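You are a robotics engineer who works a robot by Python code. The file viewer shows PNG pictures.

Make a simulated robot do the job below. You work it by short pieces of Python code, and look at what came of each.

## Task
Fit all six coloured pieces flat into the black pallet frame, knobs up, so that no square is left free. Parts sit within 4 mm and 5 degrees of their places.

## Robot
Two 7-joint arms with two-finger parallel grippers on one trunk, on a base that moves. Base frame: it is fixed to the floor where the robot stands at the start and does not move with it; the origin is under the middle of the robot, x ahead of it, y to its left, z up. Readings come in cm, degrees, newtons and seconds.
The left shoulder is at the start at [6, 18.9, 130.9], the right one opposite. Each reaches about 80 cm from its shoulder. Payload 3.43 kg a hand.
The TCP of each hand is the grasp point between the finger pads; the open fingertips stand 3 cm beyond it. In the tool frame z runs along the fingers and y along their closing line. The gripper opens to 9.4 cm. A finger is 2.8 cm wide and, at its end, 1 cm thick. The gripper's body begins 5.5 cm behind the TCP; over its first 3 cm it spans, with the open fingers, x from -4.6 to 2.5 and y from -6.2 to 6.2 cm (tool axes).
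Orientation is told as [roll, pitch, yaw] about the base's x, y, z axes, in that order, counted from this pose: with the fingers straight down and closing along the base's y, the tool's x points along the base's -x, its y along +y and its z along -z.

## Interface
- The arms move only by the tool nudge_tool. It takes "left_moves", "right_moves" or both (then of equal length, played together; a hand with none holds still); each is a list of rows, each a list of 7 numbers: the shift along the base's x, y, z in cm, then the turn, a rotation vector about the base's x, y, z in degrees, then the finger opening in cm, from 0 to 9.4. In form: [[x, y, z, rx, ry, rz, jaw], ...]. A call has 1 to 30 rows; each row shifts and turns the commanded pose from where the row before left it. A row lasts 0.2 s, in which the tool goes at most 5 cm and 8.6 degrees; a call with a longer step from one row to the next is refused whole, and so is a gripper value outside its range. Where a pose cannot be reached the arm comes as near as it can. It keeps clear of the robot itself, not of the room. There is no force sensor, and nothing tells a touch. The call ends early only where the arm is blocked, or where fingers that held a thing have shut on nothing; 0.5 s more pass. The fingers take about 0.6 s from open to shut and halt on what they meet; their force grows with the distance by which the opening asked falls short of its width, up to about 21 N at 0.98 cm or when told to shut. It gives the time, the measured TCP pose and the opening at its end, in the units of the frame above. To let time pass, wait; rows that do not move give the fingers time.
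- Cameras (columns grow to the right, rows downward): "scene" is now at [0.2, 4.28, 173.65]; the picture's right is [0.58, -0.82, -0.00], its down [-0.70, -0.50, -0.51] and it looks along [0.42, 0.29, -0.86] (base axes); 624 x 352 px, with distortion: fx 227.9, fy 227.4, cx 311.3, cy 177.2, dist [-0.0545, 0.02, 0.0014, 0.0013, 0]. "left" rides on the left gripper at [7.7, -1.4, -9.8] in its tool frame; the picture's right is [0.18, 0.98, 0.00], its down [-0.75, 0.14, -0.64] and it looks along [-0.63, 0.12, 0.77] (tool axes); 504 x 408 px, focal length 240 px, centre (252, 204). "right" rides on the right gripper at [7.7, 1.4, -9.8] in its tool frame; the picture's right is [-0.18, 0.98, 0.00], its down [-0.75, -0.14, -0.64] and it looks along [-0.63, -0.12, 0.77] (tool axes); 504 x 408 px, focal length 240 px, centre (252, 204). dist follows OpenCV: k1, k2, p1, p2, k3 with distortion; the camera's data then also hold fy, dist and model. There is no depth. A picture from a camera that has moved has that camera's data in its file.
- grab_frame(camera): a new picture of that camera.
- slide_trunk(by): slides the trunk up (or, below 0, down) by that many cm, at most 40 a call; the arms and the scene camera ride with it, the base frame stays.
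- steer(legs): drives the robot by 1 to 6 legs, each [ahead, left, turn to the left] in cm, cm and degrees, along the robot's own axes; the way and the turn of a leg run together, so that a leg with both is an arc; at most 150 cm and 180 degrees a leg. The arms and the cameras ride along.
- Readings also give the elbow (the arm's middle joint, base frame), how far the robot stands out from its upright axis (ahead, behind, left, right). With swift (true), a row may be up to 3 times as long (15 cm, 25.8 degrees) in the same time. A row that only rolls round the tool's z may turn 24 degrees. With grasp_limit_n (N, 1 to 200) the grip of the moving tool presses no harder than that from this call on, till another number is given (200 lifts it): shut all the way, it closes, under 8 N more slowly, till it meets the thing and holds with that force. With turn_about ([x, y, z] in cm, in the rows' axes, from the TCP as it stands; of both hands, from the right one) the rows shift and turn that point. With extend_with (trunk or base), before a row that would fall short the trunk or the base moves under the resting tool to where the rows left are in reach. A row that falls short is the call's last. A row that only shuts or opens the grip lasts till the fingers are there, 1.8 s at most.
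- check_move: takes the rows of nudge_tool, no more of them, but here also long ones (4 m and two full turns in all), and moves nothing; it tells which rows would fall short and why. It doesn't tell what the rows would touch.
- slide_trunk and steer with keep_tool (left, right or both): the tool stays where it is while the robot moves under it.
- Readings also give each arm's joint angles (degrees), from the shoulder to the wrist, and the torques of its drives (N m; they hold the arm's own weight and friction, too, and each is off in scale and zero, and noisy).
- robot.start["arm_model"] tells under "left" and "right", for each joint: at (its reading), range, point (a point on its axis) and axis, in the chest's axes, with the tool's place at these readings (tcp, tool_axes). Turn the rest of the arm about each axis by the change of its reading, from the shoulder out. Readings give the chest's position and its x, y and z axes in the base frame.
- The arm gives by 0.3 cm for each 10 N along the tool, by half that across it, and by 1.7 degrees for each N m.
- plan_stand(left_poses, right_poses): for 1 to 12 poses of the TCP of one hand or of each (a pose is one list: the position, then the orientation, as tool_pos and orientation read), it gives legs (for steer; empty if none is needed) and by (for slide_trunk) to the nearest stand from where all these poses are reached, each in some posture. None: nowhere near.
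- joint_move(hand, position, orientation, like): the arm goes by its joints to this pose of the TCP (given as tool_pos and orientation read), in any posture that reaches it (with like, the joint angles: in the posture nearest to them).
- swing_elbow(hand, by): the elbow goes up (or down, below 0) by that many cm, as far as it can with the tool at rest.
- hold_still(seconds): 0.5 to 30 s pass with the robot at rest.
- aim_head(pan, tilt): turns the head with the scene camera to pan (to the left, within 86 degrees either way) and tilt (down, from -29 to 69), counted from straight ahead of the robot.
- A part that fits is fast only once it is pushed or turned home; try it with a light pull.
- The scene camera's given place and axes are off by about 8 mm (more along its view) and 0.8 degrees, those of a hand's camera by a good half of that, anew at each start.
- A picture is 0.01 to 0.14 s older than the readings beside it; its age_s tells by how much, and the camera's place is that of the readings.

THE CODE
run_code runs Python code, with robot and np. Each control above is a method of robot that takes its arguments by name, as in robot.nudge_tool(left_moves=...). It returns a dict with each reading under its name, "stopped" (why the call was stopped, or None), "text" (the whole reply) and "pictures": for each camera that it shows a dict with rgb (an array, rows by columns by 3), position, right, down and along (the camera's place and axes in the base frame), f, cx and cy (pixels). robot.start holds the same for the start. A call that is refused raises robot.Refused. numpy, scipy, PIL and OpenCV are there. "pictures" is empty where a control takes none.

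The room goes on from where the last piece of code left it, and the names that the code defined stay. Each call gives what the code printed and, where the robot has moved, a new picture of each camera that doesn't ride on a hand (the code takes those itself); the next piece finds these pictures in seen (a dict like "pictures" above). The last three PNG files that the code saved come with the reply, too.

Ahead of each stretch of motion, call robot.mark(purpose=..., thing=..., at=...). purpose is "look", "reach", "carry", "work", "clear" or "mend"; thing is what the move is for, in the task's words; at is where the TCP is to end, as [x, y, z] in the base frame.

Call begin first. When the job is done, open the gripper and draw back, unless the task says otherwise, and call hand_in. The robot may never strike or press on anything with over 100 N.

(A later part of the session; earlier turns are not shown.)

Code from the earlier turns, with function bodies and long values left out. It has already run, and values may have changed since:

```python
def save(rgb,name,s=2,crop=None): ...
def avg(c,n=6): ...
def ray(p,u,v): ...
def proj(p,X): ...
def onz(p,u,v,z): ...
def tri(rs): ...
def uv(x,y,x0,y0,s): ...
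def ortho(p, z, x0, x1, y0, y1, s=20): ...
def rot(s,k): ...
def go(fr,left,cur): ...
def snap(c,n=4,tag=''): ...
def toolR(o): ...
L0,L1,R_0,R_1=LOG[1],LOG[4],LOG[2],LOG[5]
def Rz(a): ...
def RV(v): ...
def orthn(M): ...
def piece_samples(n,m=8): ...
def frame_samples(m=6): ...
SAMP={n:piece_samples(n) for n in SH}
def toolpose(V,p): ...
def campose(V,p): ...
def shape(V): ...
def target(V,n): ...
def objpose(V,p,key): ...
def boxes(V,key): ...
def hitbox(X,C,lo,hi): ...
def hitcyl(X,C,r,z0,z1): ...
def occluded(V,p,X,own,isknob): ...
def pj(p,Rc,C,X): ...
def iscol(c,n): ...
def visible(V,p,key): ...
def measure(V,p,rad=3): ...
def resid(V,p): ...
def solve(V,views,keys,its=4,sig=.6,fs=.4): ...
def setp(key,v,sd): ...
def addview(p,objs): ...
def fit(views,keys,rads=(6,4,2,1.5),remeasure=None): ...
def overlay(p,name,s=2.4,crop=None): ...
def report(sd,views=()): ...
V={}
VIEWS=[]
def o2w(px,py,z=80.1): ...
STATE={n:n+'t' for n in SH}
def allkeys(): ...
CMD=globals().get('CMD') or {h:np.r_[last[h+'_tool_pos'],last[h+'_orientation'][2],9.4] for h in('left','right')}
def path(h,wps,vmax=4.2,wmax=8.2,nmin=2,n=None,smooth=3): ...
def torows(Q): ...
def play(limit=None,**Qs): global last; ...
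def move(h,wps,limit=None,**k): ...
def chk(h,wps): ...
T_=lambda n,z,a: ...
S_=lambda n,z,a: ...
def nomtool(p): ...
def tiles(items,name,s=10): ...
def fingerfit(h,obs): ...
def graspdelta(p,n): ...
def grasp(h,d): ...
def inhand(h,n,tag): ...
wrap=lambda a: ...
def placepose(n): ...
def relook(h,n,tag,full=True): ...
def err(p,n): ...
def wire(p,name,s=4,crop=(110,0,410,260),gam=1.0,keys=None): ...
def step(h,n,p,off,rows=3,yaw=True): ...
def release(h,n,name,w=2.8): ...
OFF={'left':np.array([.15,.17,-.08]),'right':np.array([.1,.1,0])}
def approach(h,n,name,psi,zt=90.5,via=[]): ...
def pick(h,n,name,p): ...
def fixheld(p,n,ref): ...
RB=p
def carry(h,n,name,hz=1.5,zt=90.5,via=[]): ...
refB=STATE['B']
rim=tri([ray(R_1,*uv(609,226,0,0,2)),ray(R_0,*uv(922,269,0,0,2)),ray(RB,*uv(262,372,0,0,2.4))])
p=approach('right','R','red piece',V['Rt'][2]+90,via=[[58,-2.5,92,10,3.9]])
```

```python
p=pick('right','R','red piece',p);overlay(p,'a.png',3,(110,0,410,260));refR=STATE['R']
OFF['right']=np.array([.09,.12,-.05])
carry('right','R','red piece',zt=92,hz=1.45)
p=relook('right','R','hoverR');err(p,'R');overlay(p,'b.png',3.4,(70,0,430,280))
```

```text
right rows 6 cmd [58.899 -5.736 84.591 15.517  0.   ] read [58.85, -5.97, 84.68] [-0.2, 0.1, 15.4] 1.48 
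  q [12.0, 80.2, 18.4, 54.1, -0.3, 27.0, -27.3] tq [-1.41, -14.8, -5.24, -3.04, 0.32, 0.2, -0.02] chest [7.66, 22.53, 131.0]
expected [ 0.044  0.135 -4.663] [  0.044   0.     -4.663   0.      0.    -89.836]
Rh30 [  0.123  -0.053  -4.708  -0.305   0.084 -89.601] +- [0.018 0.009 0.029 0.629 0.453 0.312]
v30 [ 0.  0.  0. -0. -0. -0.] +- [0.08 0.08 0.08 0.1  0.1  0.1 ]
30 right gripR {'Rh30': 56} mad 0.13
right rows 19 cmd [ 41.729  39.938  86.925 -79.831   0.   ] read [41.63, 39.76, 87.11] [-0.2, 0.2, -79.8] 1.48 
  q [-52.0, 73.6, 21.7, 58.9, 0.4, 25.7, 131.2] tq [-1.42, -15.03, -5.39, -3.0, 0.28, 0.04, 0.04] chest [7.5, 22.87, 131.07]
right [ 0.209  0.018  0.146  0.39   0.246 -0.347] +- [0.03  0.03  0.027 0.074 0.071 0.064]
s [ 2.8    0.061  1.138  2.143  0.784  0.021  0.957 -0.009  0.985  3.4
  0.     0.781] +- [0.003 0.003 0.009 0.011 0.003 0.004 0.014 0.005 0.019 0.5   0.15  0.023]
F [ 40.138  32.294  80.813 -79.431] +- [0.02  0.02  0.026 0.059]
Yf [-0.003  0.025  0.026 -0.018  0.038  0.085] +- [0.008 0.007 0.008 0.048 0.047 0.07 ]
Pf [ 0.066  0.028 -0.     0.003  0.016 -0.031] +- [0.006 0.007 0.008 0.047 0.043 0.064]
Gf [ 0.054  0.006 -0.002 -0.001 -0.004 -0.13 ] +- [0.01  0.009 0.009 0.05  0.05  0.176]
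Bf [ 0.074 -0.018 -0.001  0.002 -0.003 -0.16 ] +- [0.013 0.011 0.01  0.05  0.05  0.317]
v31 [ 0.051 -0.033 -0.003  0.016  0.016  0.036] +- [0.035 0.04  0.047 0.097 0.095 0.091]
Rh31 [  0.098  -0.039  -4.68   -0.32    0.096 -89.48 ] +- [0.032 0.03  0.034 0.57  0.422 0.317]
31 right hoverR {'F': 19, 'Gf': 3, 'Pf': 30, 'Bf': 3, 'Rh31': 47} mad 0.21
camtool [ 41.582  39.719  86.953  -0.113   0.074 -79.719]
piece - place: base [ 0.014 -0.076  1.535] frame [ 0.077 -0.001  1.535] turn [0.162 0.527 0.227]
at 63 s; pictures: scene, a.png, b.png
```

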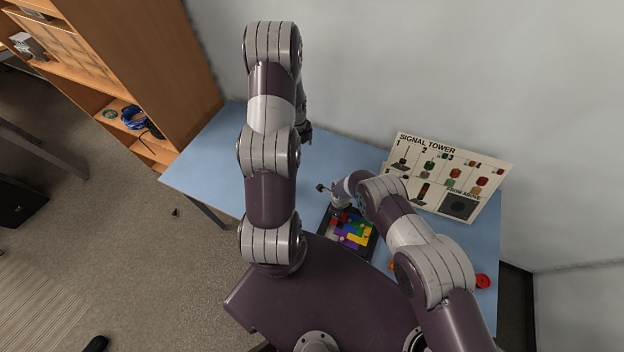

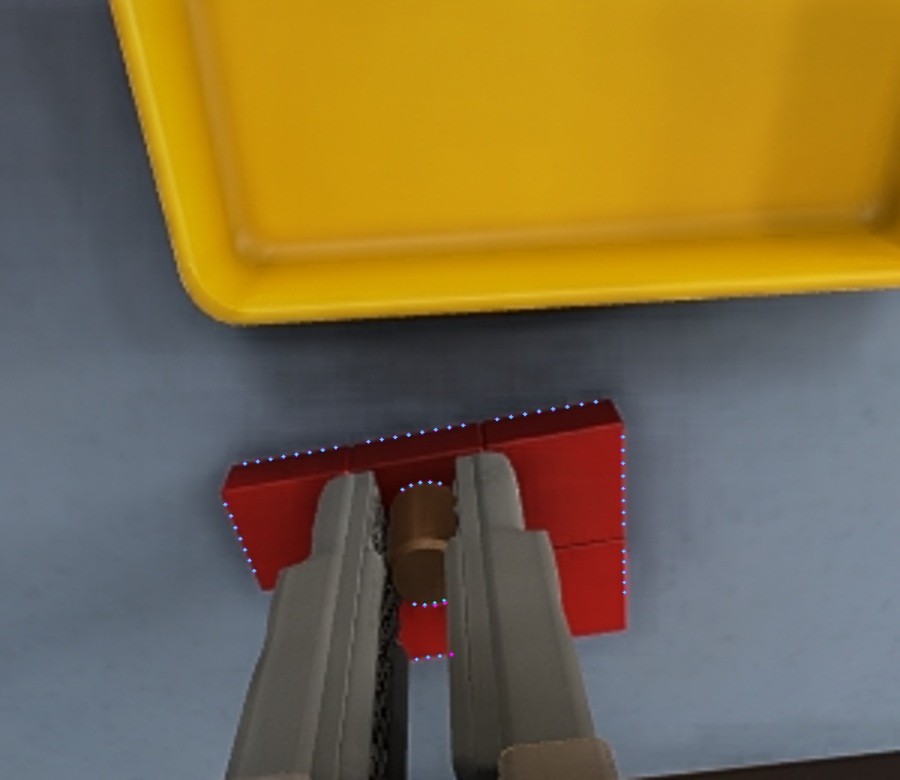

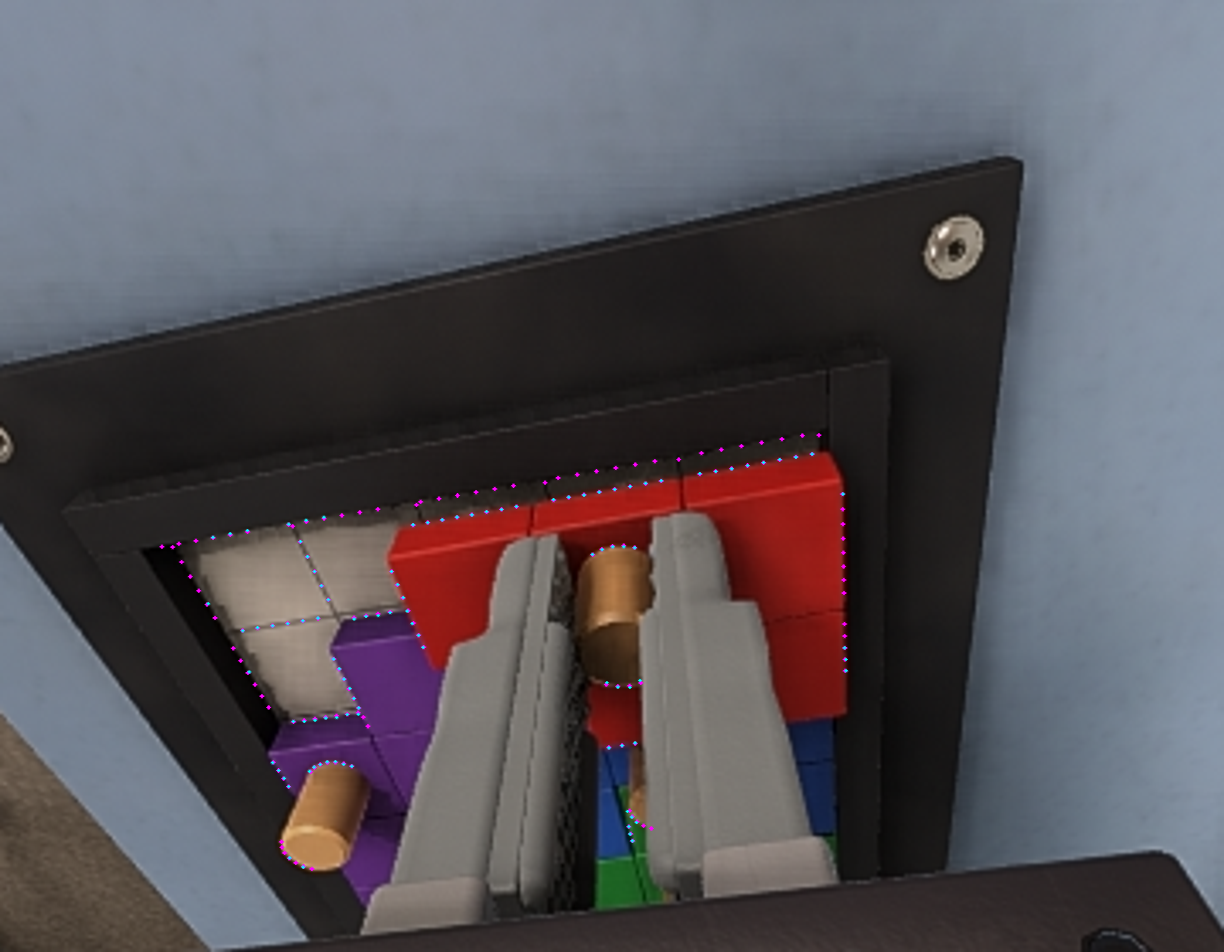

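```python
HR=p
SAMP['F']=frame_samples();V['s'][9]=3.52;V['s'][10]=-.1
for rad in (3,1.5):
    for q in VIEWS:
        old=q['M'];measure(V,q,rad)
        new=q['M'];q['M']=dict(old)
        if 'F' in new:q['M']['F']=new['F']
    sd=solve(V,VIEWS,allkeys())
print(V['s'],V['F'],V['right'],sd['v31']);err(HR,'R')
for q in [VIEWS[0],VIEWS[12],VIEWS[22],VIEWS[25],HR]:
    r=resid(V,q);K=np.concatenate([m[3] for m in q['M'].values()])
    print(q['tag'],[(str(k),int((K==k).sum()),float(np.median(r[K==k]).round(2)),float(r[K==k].std().round(2))) for k in sorted(set(K))])
overlay(HR,'a.png',3.4,(70,0,430,280));wire(HR,'b.png',8,(190,95,345,215),.5,['F',STATE['R']])
```

```text
[ 2.802  0.065  1.155  2.133  0.787  0.016  0.976 -0.011  0.986  3.499
 -0.076  0.863] [ 40.121  32.293  80.846 -79.344] [ 0.233  0.031  0.148  0.243  0.17  -0.435] [0.031 0.03  0.028 0.088 0.082 0.063]
piece - place: base [ 0.036 -0.144  1.541] frame [0.148 0.009 1.541] turn [0.063 0.544 0.128]
start [('bot', 190, 0.04, 0.33), ('kbot', 44, 0.06, 0.3), ('ktop', 46, -0.03, 0.27), ('line', 258, -0.0, 0.22), ('pbot', 60, 0.08, 0.59), ('ptop', 51, -0.23, 0.32), ('top', 193, 0.05, 0.21), ('wbot', 78, -0.18, 0.21), ('wtop', 74, 0.03, 0.25)]
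hoverP [('bot', 50, 0.01, 0.34), ('kbot', 9, 0.24, 0.24), ('ktop', 12, 0.18, 0.3), ('line', 32, -0.1, 0.4), ('ptop', 41, -0.1, 0.1), ('top', 44, 0.06, 0.15), ('wtop', 17, 0.03, 0.17)]
park [('bot', 47, -0.02, 0.2), ('kbot', 28, 0.06, 0.54), ('ktop', 18, -0.04, 0.41), ('line', 68, -0.05, 0.24), ('pbot', 53, 0.01, 0.13), ('ptop', 12, 0.19, 0.1), ('top', 61, -0.1, 0.31), ('wbot', 22, 0.13, 0.15), ('wtop', 56, 0.26, 0.15)]
hoverB [('bot', 37, 0.02, 0.14), ('kbot', 16, -0.04, 0.18), ('ktop', 15, -0.09, 0.52), ('line', 56, -0.03, 0.13), ('ptop', 46, 0.11, 0.12), ('top', 55, -0.04, 0.18), ('wbot', 19, -0.06, 0.13)]
hoverR [('bot', 35, 0.05, 0.53), ('kbot', 12, 0.38, 0.27), ('ktop', 9, -0.46, 0.57), ('line', 11, -0.7, 0.43), ('pbot', 30, -0.22, 0.14), ('ptop', 37, 0.15, 0.12), ('top', 27, -0.07, 0.18), ('wbot', 3, -0.12, 0.06), ('wtop', 6, -0.38, 0.09)]
at 63 s; pictures: a.png, b.png
```

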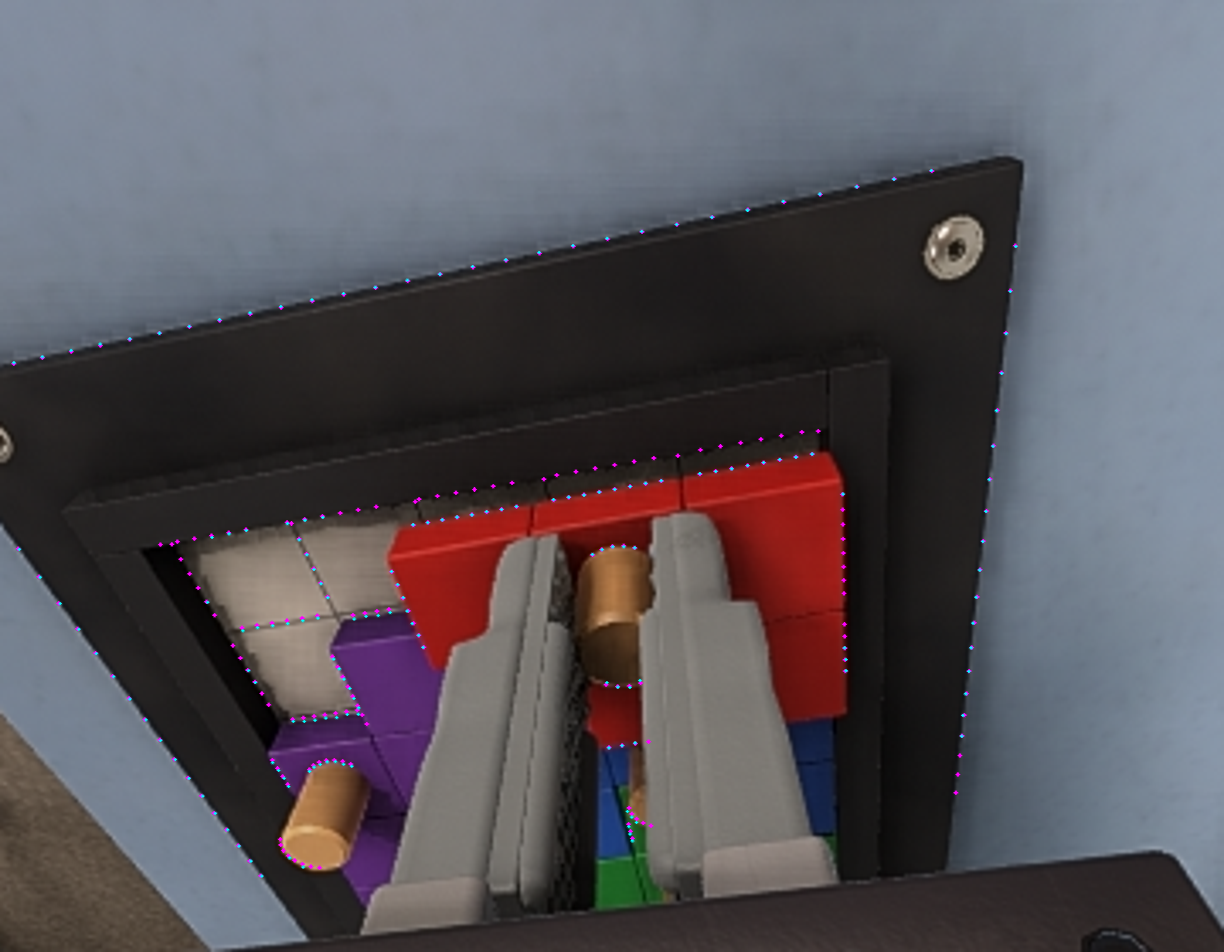

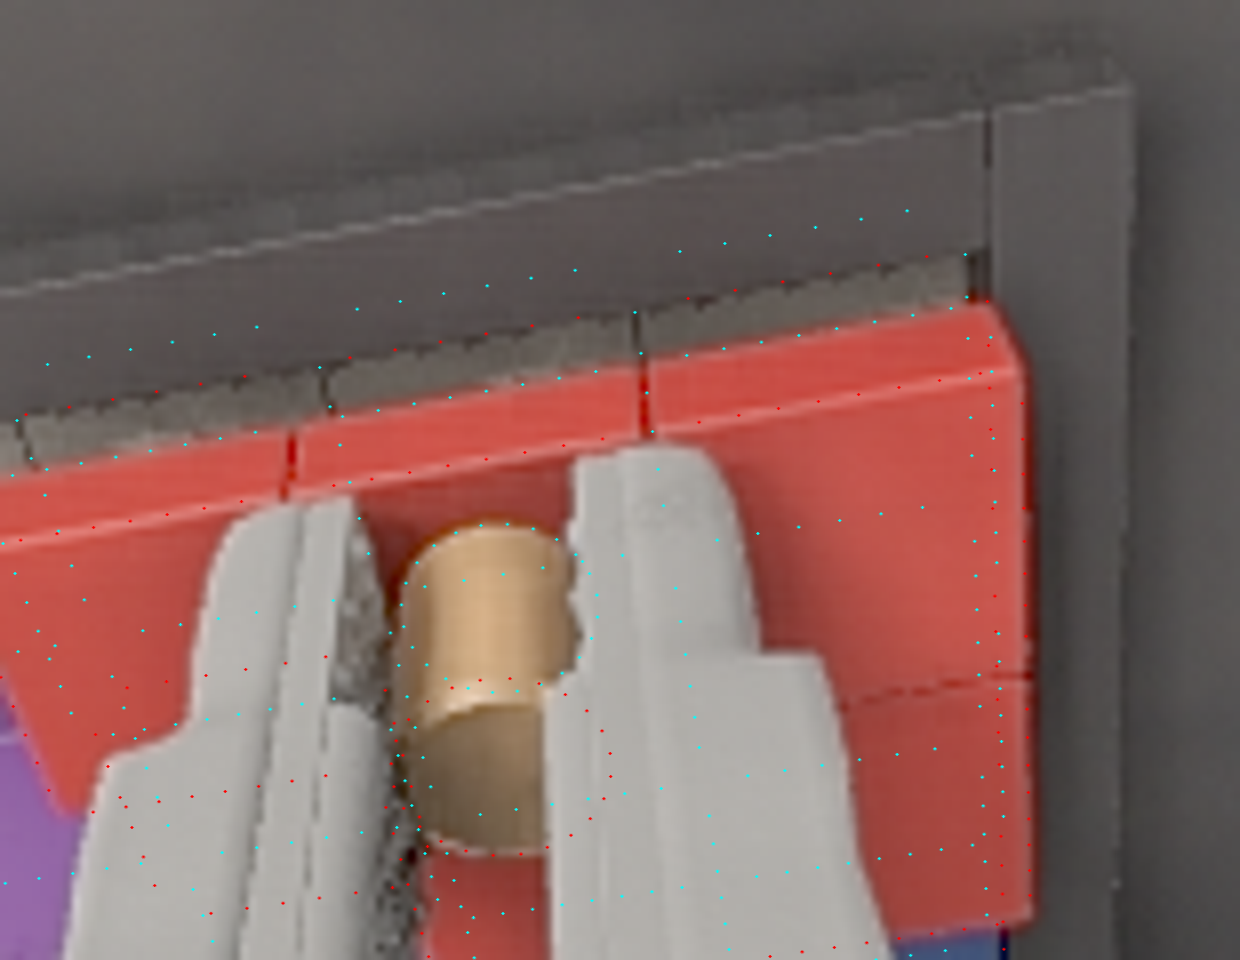

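```python
fs_=frame_samples();m=fs_[3]!='pbot';SAMP['F']=[a[m] for a in fs_]
for q in VIEWS:
    if 'F' in q['M']:
        m=q['M']['F'][3]!='pbot';q['M']['F']=tuple(a[m] for a in q['M']['F'])
solve(V,VIEWS,allkeys(),its=5,fs=.8);measure(V,HR,1.5);sd=solve(V,VIEWS,allkeys())
print(V['s'],V['F'],V['right'],sd['v31']);err(HR,'R')
q=HR;r=resid(V,q);K=np.concatenate([m[3] for m in q['M'].values()])
print(q['tag'],[(str(k),int((K==k).sum()),float(np.median(r[K==k]).round(2)),float(r[K==k].std().round(2))) for k in sorted(set(K))])
wire(HR,'b.png',8,(190,95,345,215),.5,['F',STATE['R']])
```

```text
[ 2.803  0.065  1.155  2.132  0.787  0.015  0.966 -0.011  0.986  3.466
 -0.026  0.845] [ 40.124  32.286  80.841 -79.352] [ 0.237  0.05   0.148  0.237  0.113 -0.477] [0.031 0.033 0.028 0.088 0.079 0.077]
piece - place: base [ 0.021 -0.051  1.54 ] frame [0.055 0.012 1.54 ] turn [0.085 0.65  0.174]
hoverR [('bot', 35, 0.04, 0.21), ('kbot', 12, 0.02, 0.18), ('ktop', 9, -0.18, 0.47), ('line', 11, 0.13, 0.15), ('ptop', 37, 0.08, 0.14), ('top', 29, -0.06, 0.18), ('wbot', 2, -0.05, 0.01), ('wtop', 6, 0.63, 0.13)]
at 63 s; pictures: b.png
```

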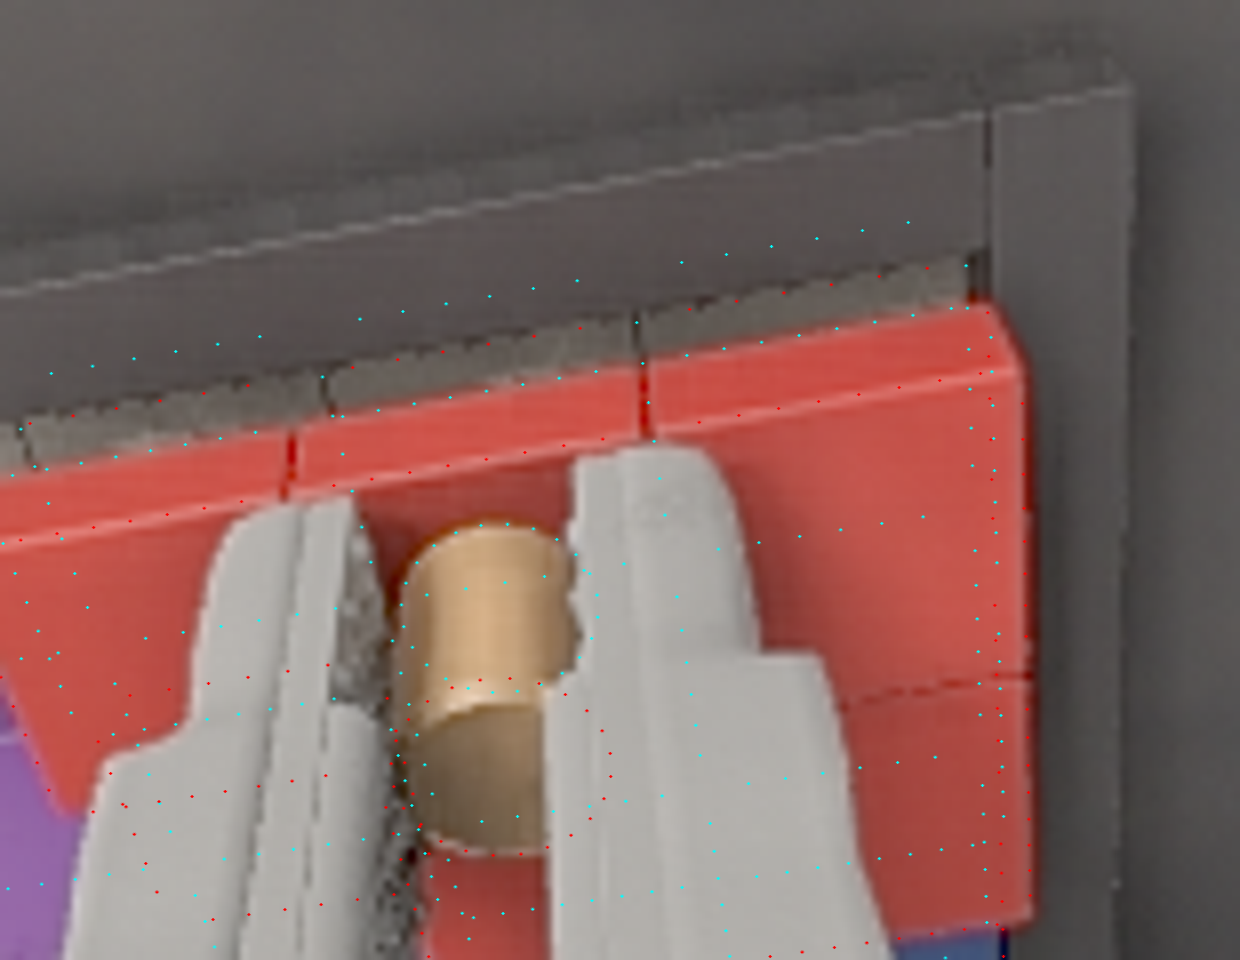

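```python
d=Rz(V['F'][3])@np.array([-.04,-.02,-.92]);c=CMD['right']
move('right',[np.r_[c[:3]+d,c[3]-.1,0]],n=3)
p=relook('right','R','lowR');err(p,'R');overlay(p,'b.png',3.4,(70,0,430,280))
```

```text
right rows 3 cmd [ 41.702  39.973  86.005 -79.931   0.   ] read [41.6, 39.8, 86.01] [-0.1, 0.2, -79.8] 1.48 
  q [-52.1, 75.6, 21.3, 57.4, 0.4, 25.5, 131.4] tq [-1.63, -15.14, -5.15, -2.82, 0.18, 0.09, 0.03] chest [7.5, 22.87, 131.07]
right [ 0.238  0.047  0.148  0.236  0.105 -0.479] +- [0.027 0.028 0.025 0.056 0.058 0.057]
s [ 2.803  0.066  1.155  2.132  0.788  0.015  0.961 -0.011  0.987  3.468
 -0.029  0.844] +- [0.003 0.003 0.009 0.01  0.003 0.004 0.014 0.005 0.019 0.013 0.019 0.019]
F [ 40.125  32.286  80.837 -79.362] +- [0.02  0.02  0.024 0.055]
Yf [-0.023  0.003  0.023 -0.013  0.039  0.021] +- [0.007 0.007 0.007 0.048 0.047 0.069]
Pf [ 0.057  0.012  0.012 -0.01   0.007 -0.148] +- [0.006 0.007 0.008 0.047 0.043 0.06 ]
Gf [ 0.051 -0.005 -0.001 -0.004 -0.003 -0.152] +- [0.01  0.009 0.009 0.049 0.05  0.177]
Bf [ 0.07  -0.017 -0.002 -0.001 -0.004 -0.137] +- [0.013 0.01  0.01  0.05  0.05  0.317]
v32 [-0.069 -0.003  0.048 -0.001  0.038  0.011] +- [0.029 0.031 0.026 0.087 0.083 0.079]
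Rh32 [  0.111  -0.061  -4.671  -0.394   0.009 -89.548] +- [0.035 0.026 0.033 0.621 0.412 0.479]
32 right lowR {'F': 62, 'Pf': 30, 'Rh32': 32} mad 0.17
camtool [ 41.697  39.757  85.984  -0.143   0.067 -79.794]
piece - place: base [-0.062 -0.025  0.537] frame [ 0.013 -0.065  0.537] turn [0.048 0.57  0.028]
at 64 s; pictures: scene, b.png
```

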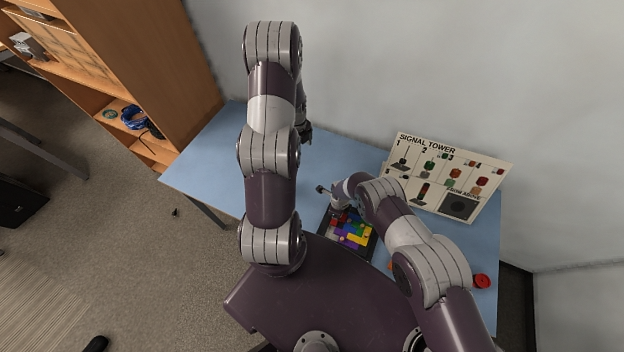

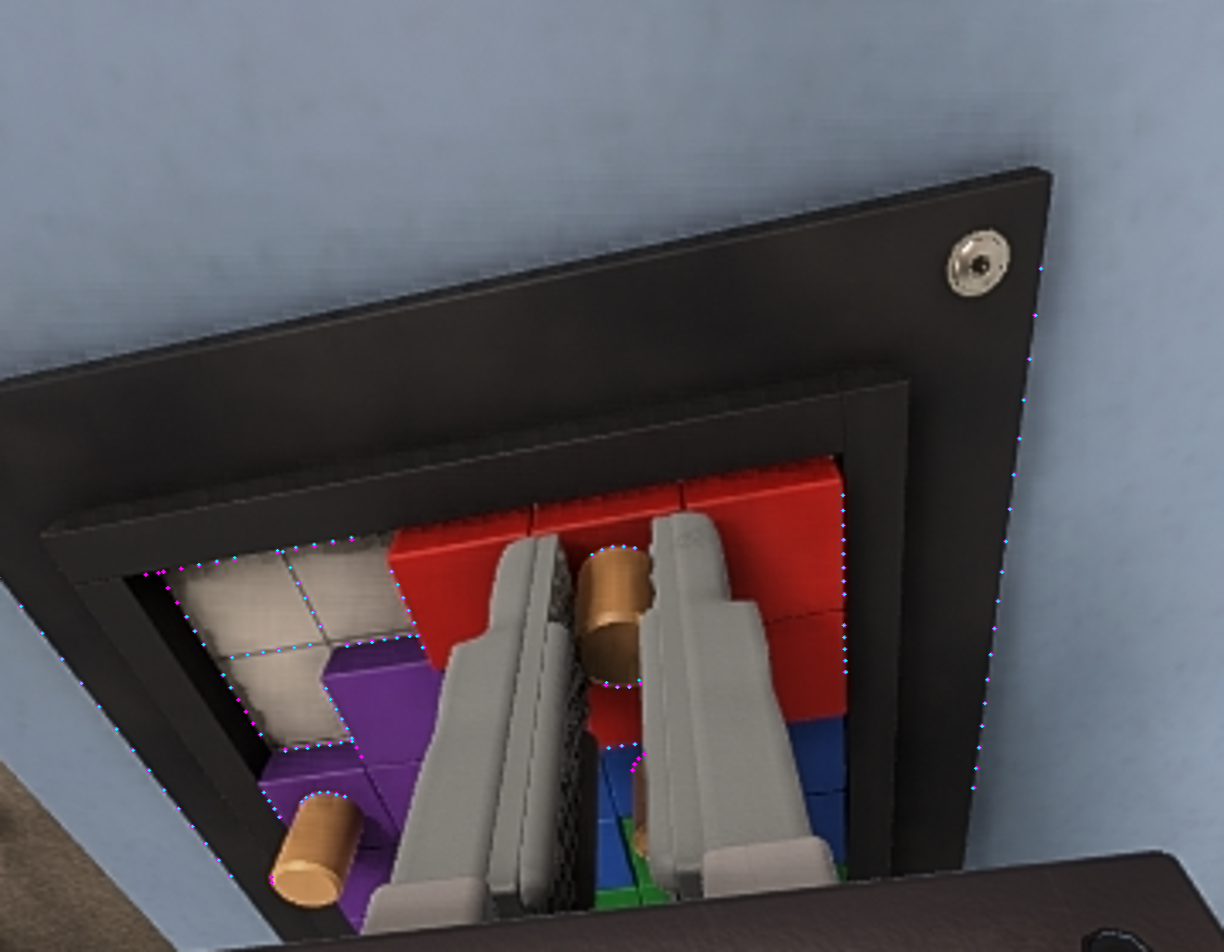

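```python
step('right','R',p,[.0,.04,-.06],rows=2,yaw=False)
p=relook('right','R','downR');err(p,'R');overlay(p,'b.png',3.4,(70,0,430,280));fixheld(p,'R','Rh31')
```

```text
piece - place: base [-0.062 -0.025  0.537] frame [ 0.013 -0.065  0.537] turn [0.048 0.57  0.028]
step [ 0.101  0.033 -0.597] -0.028368766984984726
right rows 2 cmd [ 41.803  40.006  85.408 -79.931   0.   ] read [41.61, 39.74, 85.53] [-0.2, 0.2, -79.8] 1.48 
  q [-52.0, 77.0, 20.8, 56.1, 0.4, 25.9, 131.3] tq [-1.7, -14.7, -5.42, -3.31, 0.18, 0.02, 0.04] chest [7.49, 22.87, 131.07]
right [ 0.241  0.05   0.147  0.245  0.101 -0.478] +- [0.026 0.027 0.024 0.054 0.057 0.056]
s [ 2.803  0.066  1.154  2.131  0.788  0.016  0.956 -0.011  0.987  3.468
 -0.031  0.844] +- [0.003 0.003 0.009 0.01  0.003 0.004 0.013 0.005 0.019 0.013 0.018 0.019]
F [ 40.124  32.283  80.838 -79.365] +- [0.019 0.019 0.024 0.054]
Yf [-0.023  0.003  0.023 -0.013  0.038  0.025] +- [0.007 0.007 0.007 0.048 0.047 0.069]
Pf [ 0.058  0.013  0.013 -0.009  0.012 -0.158] +- [0.006 0.007 0.008 0.047 0.043 0.059]
Gf [ 0.051 -0.005 -0.001 -0.004 -0.003 -0.148] +- [0.01  0.009 0.009 0.049 0.05  0.177]
Bf [ 0.071 -0.017 -0.002 -0.001 -0.004 -0.118] +- [0.013 0.01  0.01  0.05  0.05  0.315]
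v33 [ 0.022  0.099  0.005  0.033  0.007 -0.01 ] +- [0.028 0.03  0.025 0.086 0.083 0.079]
Rh33 [  0.11   -0.063  -4.679  -0.337  -0.007 -89.791] +- [0.034 0.025 0.031 0.62  0.415 0.447]
33 right downR {'F': 57, 'Pf': 30, 'Bf': 3, 'Rh33': 32} mad 0.15
camtool [ 41.79   39.701  85.517  -0.205  -0.012 -79.789]
piece - place: base [0.075 0.022 0.012] frame [-0.007  0.078  0.012] turn [ 0.022  0.553 -0.229]
piece - place: base [0.077 0.036 0.017] frame [-0.021  0.082  0.017] turn [0.092 0.648 0.132]
at 65 s; pictures: scene, b.png
```

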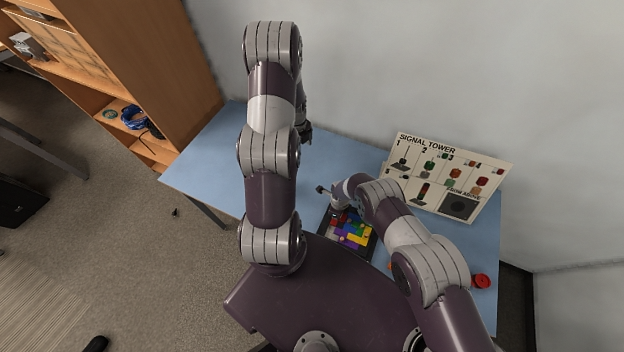

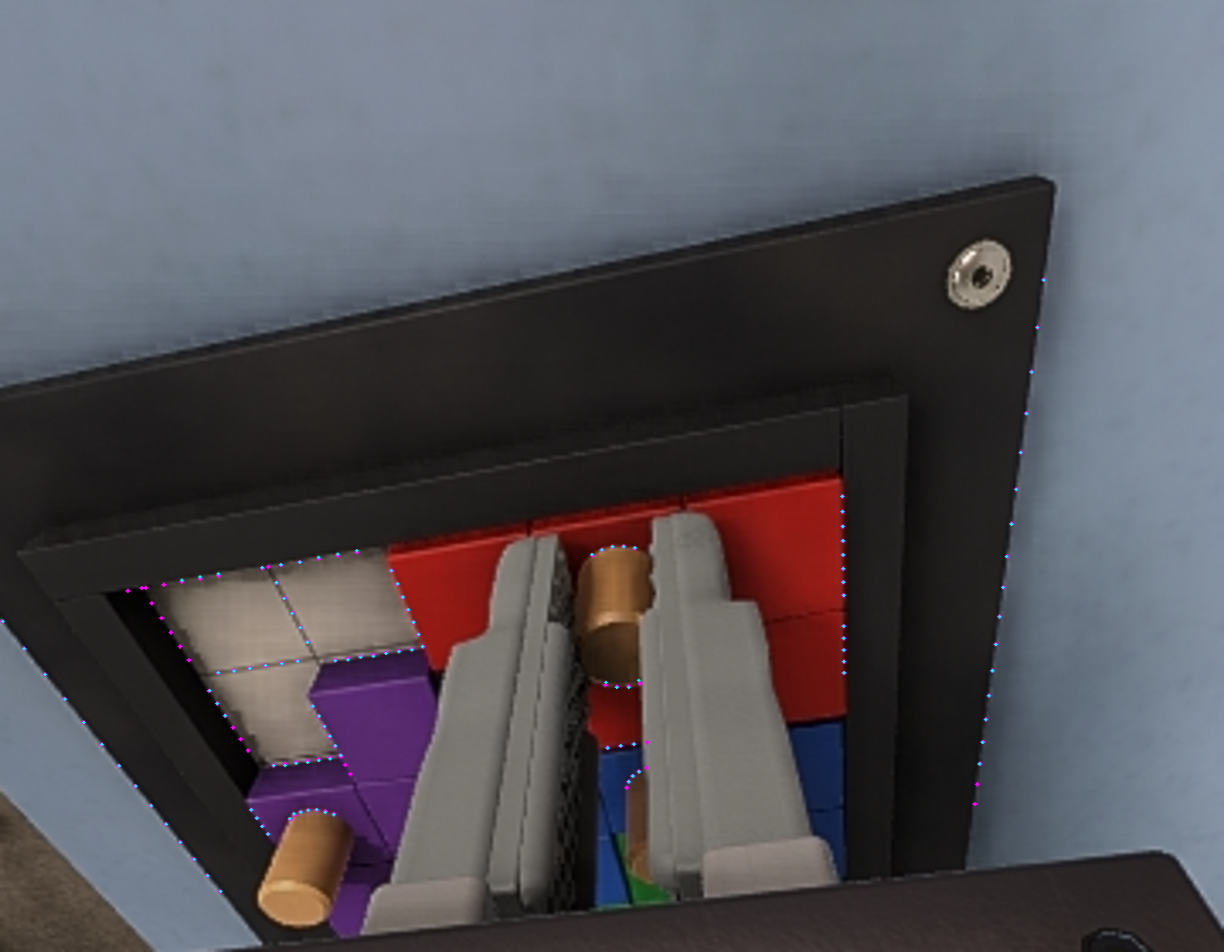

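```python
p=release('right','R','red piece');overlay(p,'a.png',3,(70,0,430,280))
p=approach('right','O','orange piece',V['Ot'][2]);overlay(p,'b.png');print(graspdelta(p,'O'))
```

```text
right rows 1 cmd [ 41.803  40.006  85.408 -79.931   2.8  ] read [41.63, 39.79, 85.53] [-0.2, 0.0, -80.3] 2.79 
  q [-52.1, 77.2, 20.7, 56.0, 0.4, 26.1, 131.9] tq [-1.26, -14.98, -5.33, -2.93, 0.28, 0.07, 0.0] chest [7.5, 22.87, 131.07]
Rf [-0.016  0.088 -0.     0.002 -0.002 -0.387] +- [0.02  0.014 0.01  0.05  0.049 0.379]
v34 [0.053 0.073 0.003 0.031 0.025 0.027] +- [0.015 0.018 0.013 0.084 0.073 0.075]
34 right relR {'F': 59, 'Pf': 16, 'Bf': 10, 'Rf': 46} mad 0.22
right rows 11 cmd [ 37.107  11.226  89.    -89.647   4.   ] read [36.74, 11.18, 89.17] [0.1, 0.1, -89.8] 3.99 
  q [-17.4, 26.8, 81.0, 72.9, -5.8, -0.9, 112.8] tq [-1.42, -8.47, -3.82, -0.96, 0.17, 0.07, 0.07] chest [7.64, 22.63, 130.92]
right [ 0.236  0.057  0.151  0.255  0.103 -0.48 ] +- [0.026 0.026 0.024 0.052 0.055 0.054]
Ot [ 37.015  11.137 -89.964] +- [0.033 0.036 0.243]
v35 [ 0.024 -0.108 -0.009 -0.009 -0.005  0.005] +- [0.036 0.04  0.045 0.096 0.097 0.099]
35 right overO {'Ot': 80} mad 0.20
[ 0.166  0.18  -4.549]
at 68 s; pictures: scene, a.png, b.png
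```

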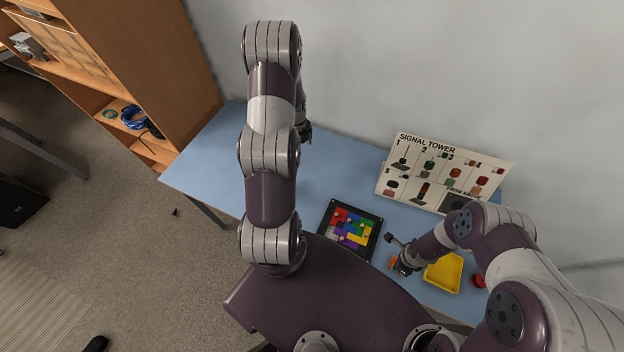

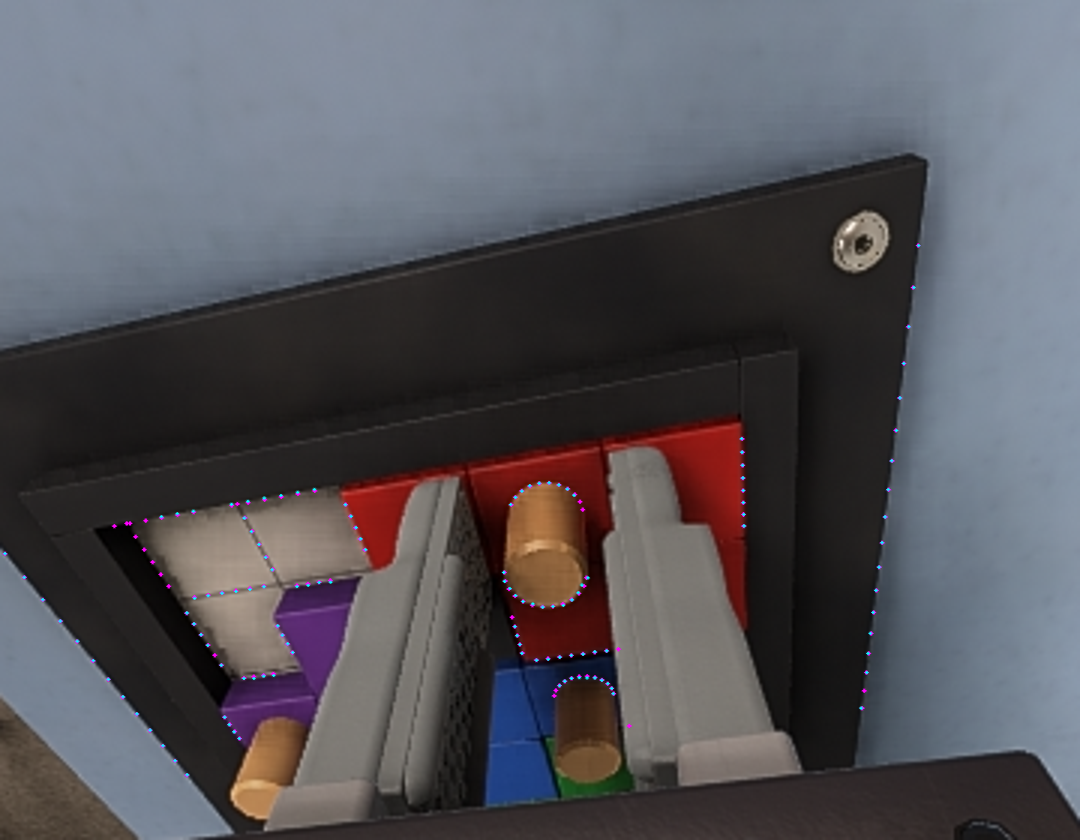

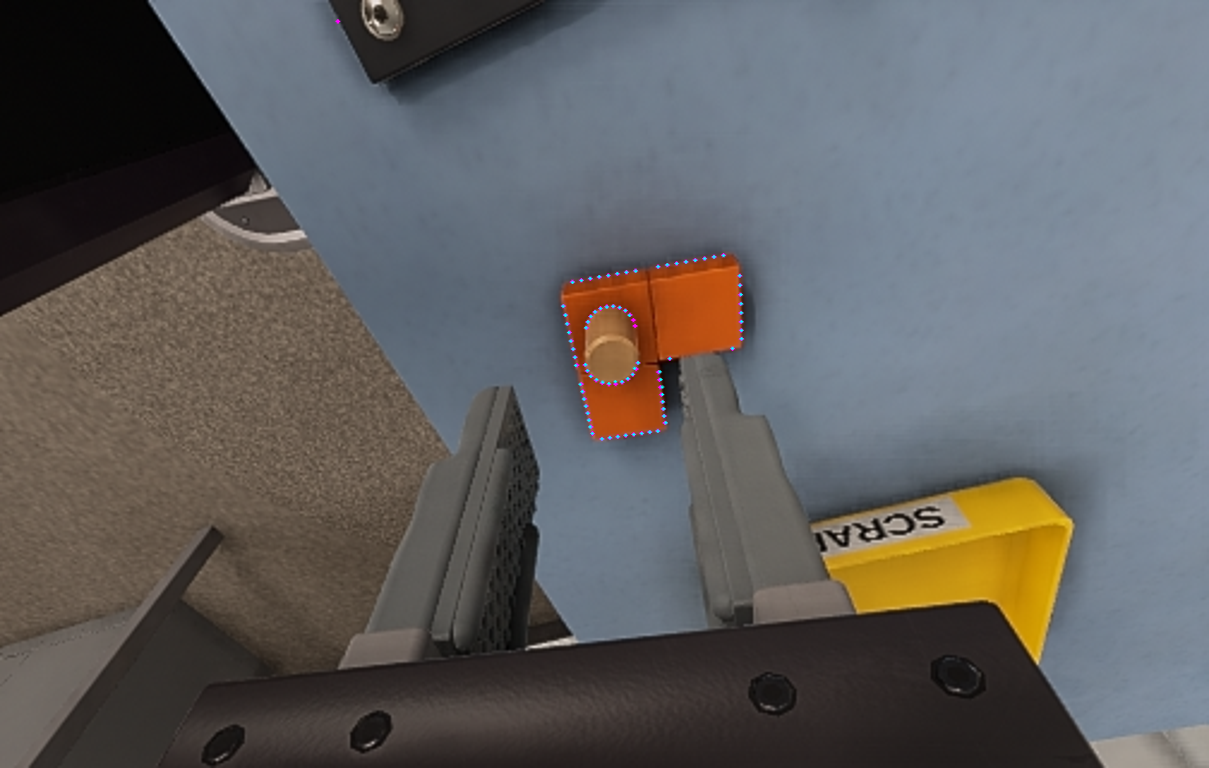

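```python
p=pick('right','O','orange piece',p);overlay(p,'a.png',3,(110,0,410,260));refO=STATE['O']
OFF['right']=np.array([.12,.12,-.1])
carry('right','O','orange piece',zt=91,hz=1.5)
p=relook('right','O','hoverO');err(p,'O');overlay(p,'b.png',3.4,(110,0,470,280));wire(p,'c.png',8,(200,95,355,215),.5,['F',STATE['O']])
```

```text
right rows 6 cmd [ 37.273  11.406  84.451 -89.647   0.   ] read [37.19, 11.26, 84.6] [0.0, 0.0, -89.8] 1.46 
  q [-17.9, 37.7, 83.0, 59.9, -3.2, -0.7, 110.7] tq [-1.39, -8.93, -3.06, -0.8, 0.24, 0.06, 0.03] chest [7.66, 22.64, 130.88]
expected [ 0.127 -0.168 -4.561] [ 0.127  0.    -4.561  0.     0.    -0.152]
Oh36 [ 0.11  -0.034 -4.545  0.048 -0.043 -0.288] +- [0.034 0.018 0.054 0.801 0.429 0.511]
v36 [0. 0. 0. 0. 0. 0.] +- [0.08 0.08 0.08 0.1  0.1  0.1 ]
36 right gripO {'Oh36': 37} mad 0.11
right rows 14 cmd [ 33.458  38.372  86.783 -79.084   0.   ] read [33.48, 38.2, 86.84] [-0.3, 0.0, -79.2] 1.46 
  q [-59.9, 55.6, 51.8, 52.8, 0.7, 20.0, 138.3] tq [-1.21, -13.35, -4.43, -2.61, 0.18, 0.02, 0.06] chest [7.65, 22.75, 130.72]
right [ 0.235  0.048  0.148  0.263  0.123 -0.463] +- [0.025 0.025 0.024 0.05  0.053 0.052]
s [ 2.801  0.065  1.153  2.131  0.787  0.016  0.949 -0.011  0.987  3.474
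 -0.043  0.839] +- [0.003 0.003 0.008 0.009 0.003 0.004 0.013 0.005 0.019 0.012 0.016 0.018]
F [ 40.126  32.288  80.837 -79.379] +- [0.019 0.019 0.023 0.052]
Yf [-0.022  0.004  0.022 -0.011  0.037  0.021] +- [0.007 0.007 0.007 0.048 0.047 0.069]
Pf [ 0.06   0.014  0.012 -0.008  0.016 -0.151] +- [0.006 0.006 0.007 0.047 0.042 0.058]
Gf [ 0.052 -0.003 -0.002 -0.004 -0.004 -0.146] +- [0.01  0.009 0.009 0.049 0.05  0.176]
Bf [ 0.072 -0.011  0.002 -0.    -0.004 -0.028] +- [0.012 0.008 0.009 0.049 0.05  0.246]
Rf [-0.024  0.09   0.001 -0.002 -0.009 -0.079] +- [0.017 0.011 0.009 0.048 0.048 0.2  ]
v37 [-0.071 -0.023  0.049  0.033 -0.08  -0.001] +- [0.025 0.031 0.027 0.085 0.074 0.077]
Oh37 [ 0.097 -0.033 -4.543  0.082 -0.278 -0.126] +- [0.033 0.027 0.039 0.617 0.403 0.439]
37 right hoverO {'F': 23, 'Pf': 12, 'Bf': 46, 'Oh37': 35, 'Rf': 64} mad 0.17
camtool [ 33.464  38.135  86.83   -0.348  -0.083 -79.16 ]
piece - place: base [ 0.039 -0.101  1.504] frame [0.106 0.019 1.504] turn [-0.327  0.098  0.072]
at 73 s; pictures: scene, a.png, b.png, c.png
```

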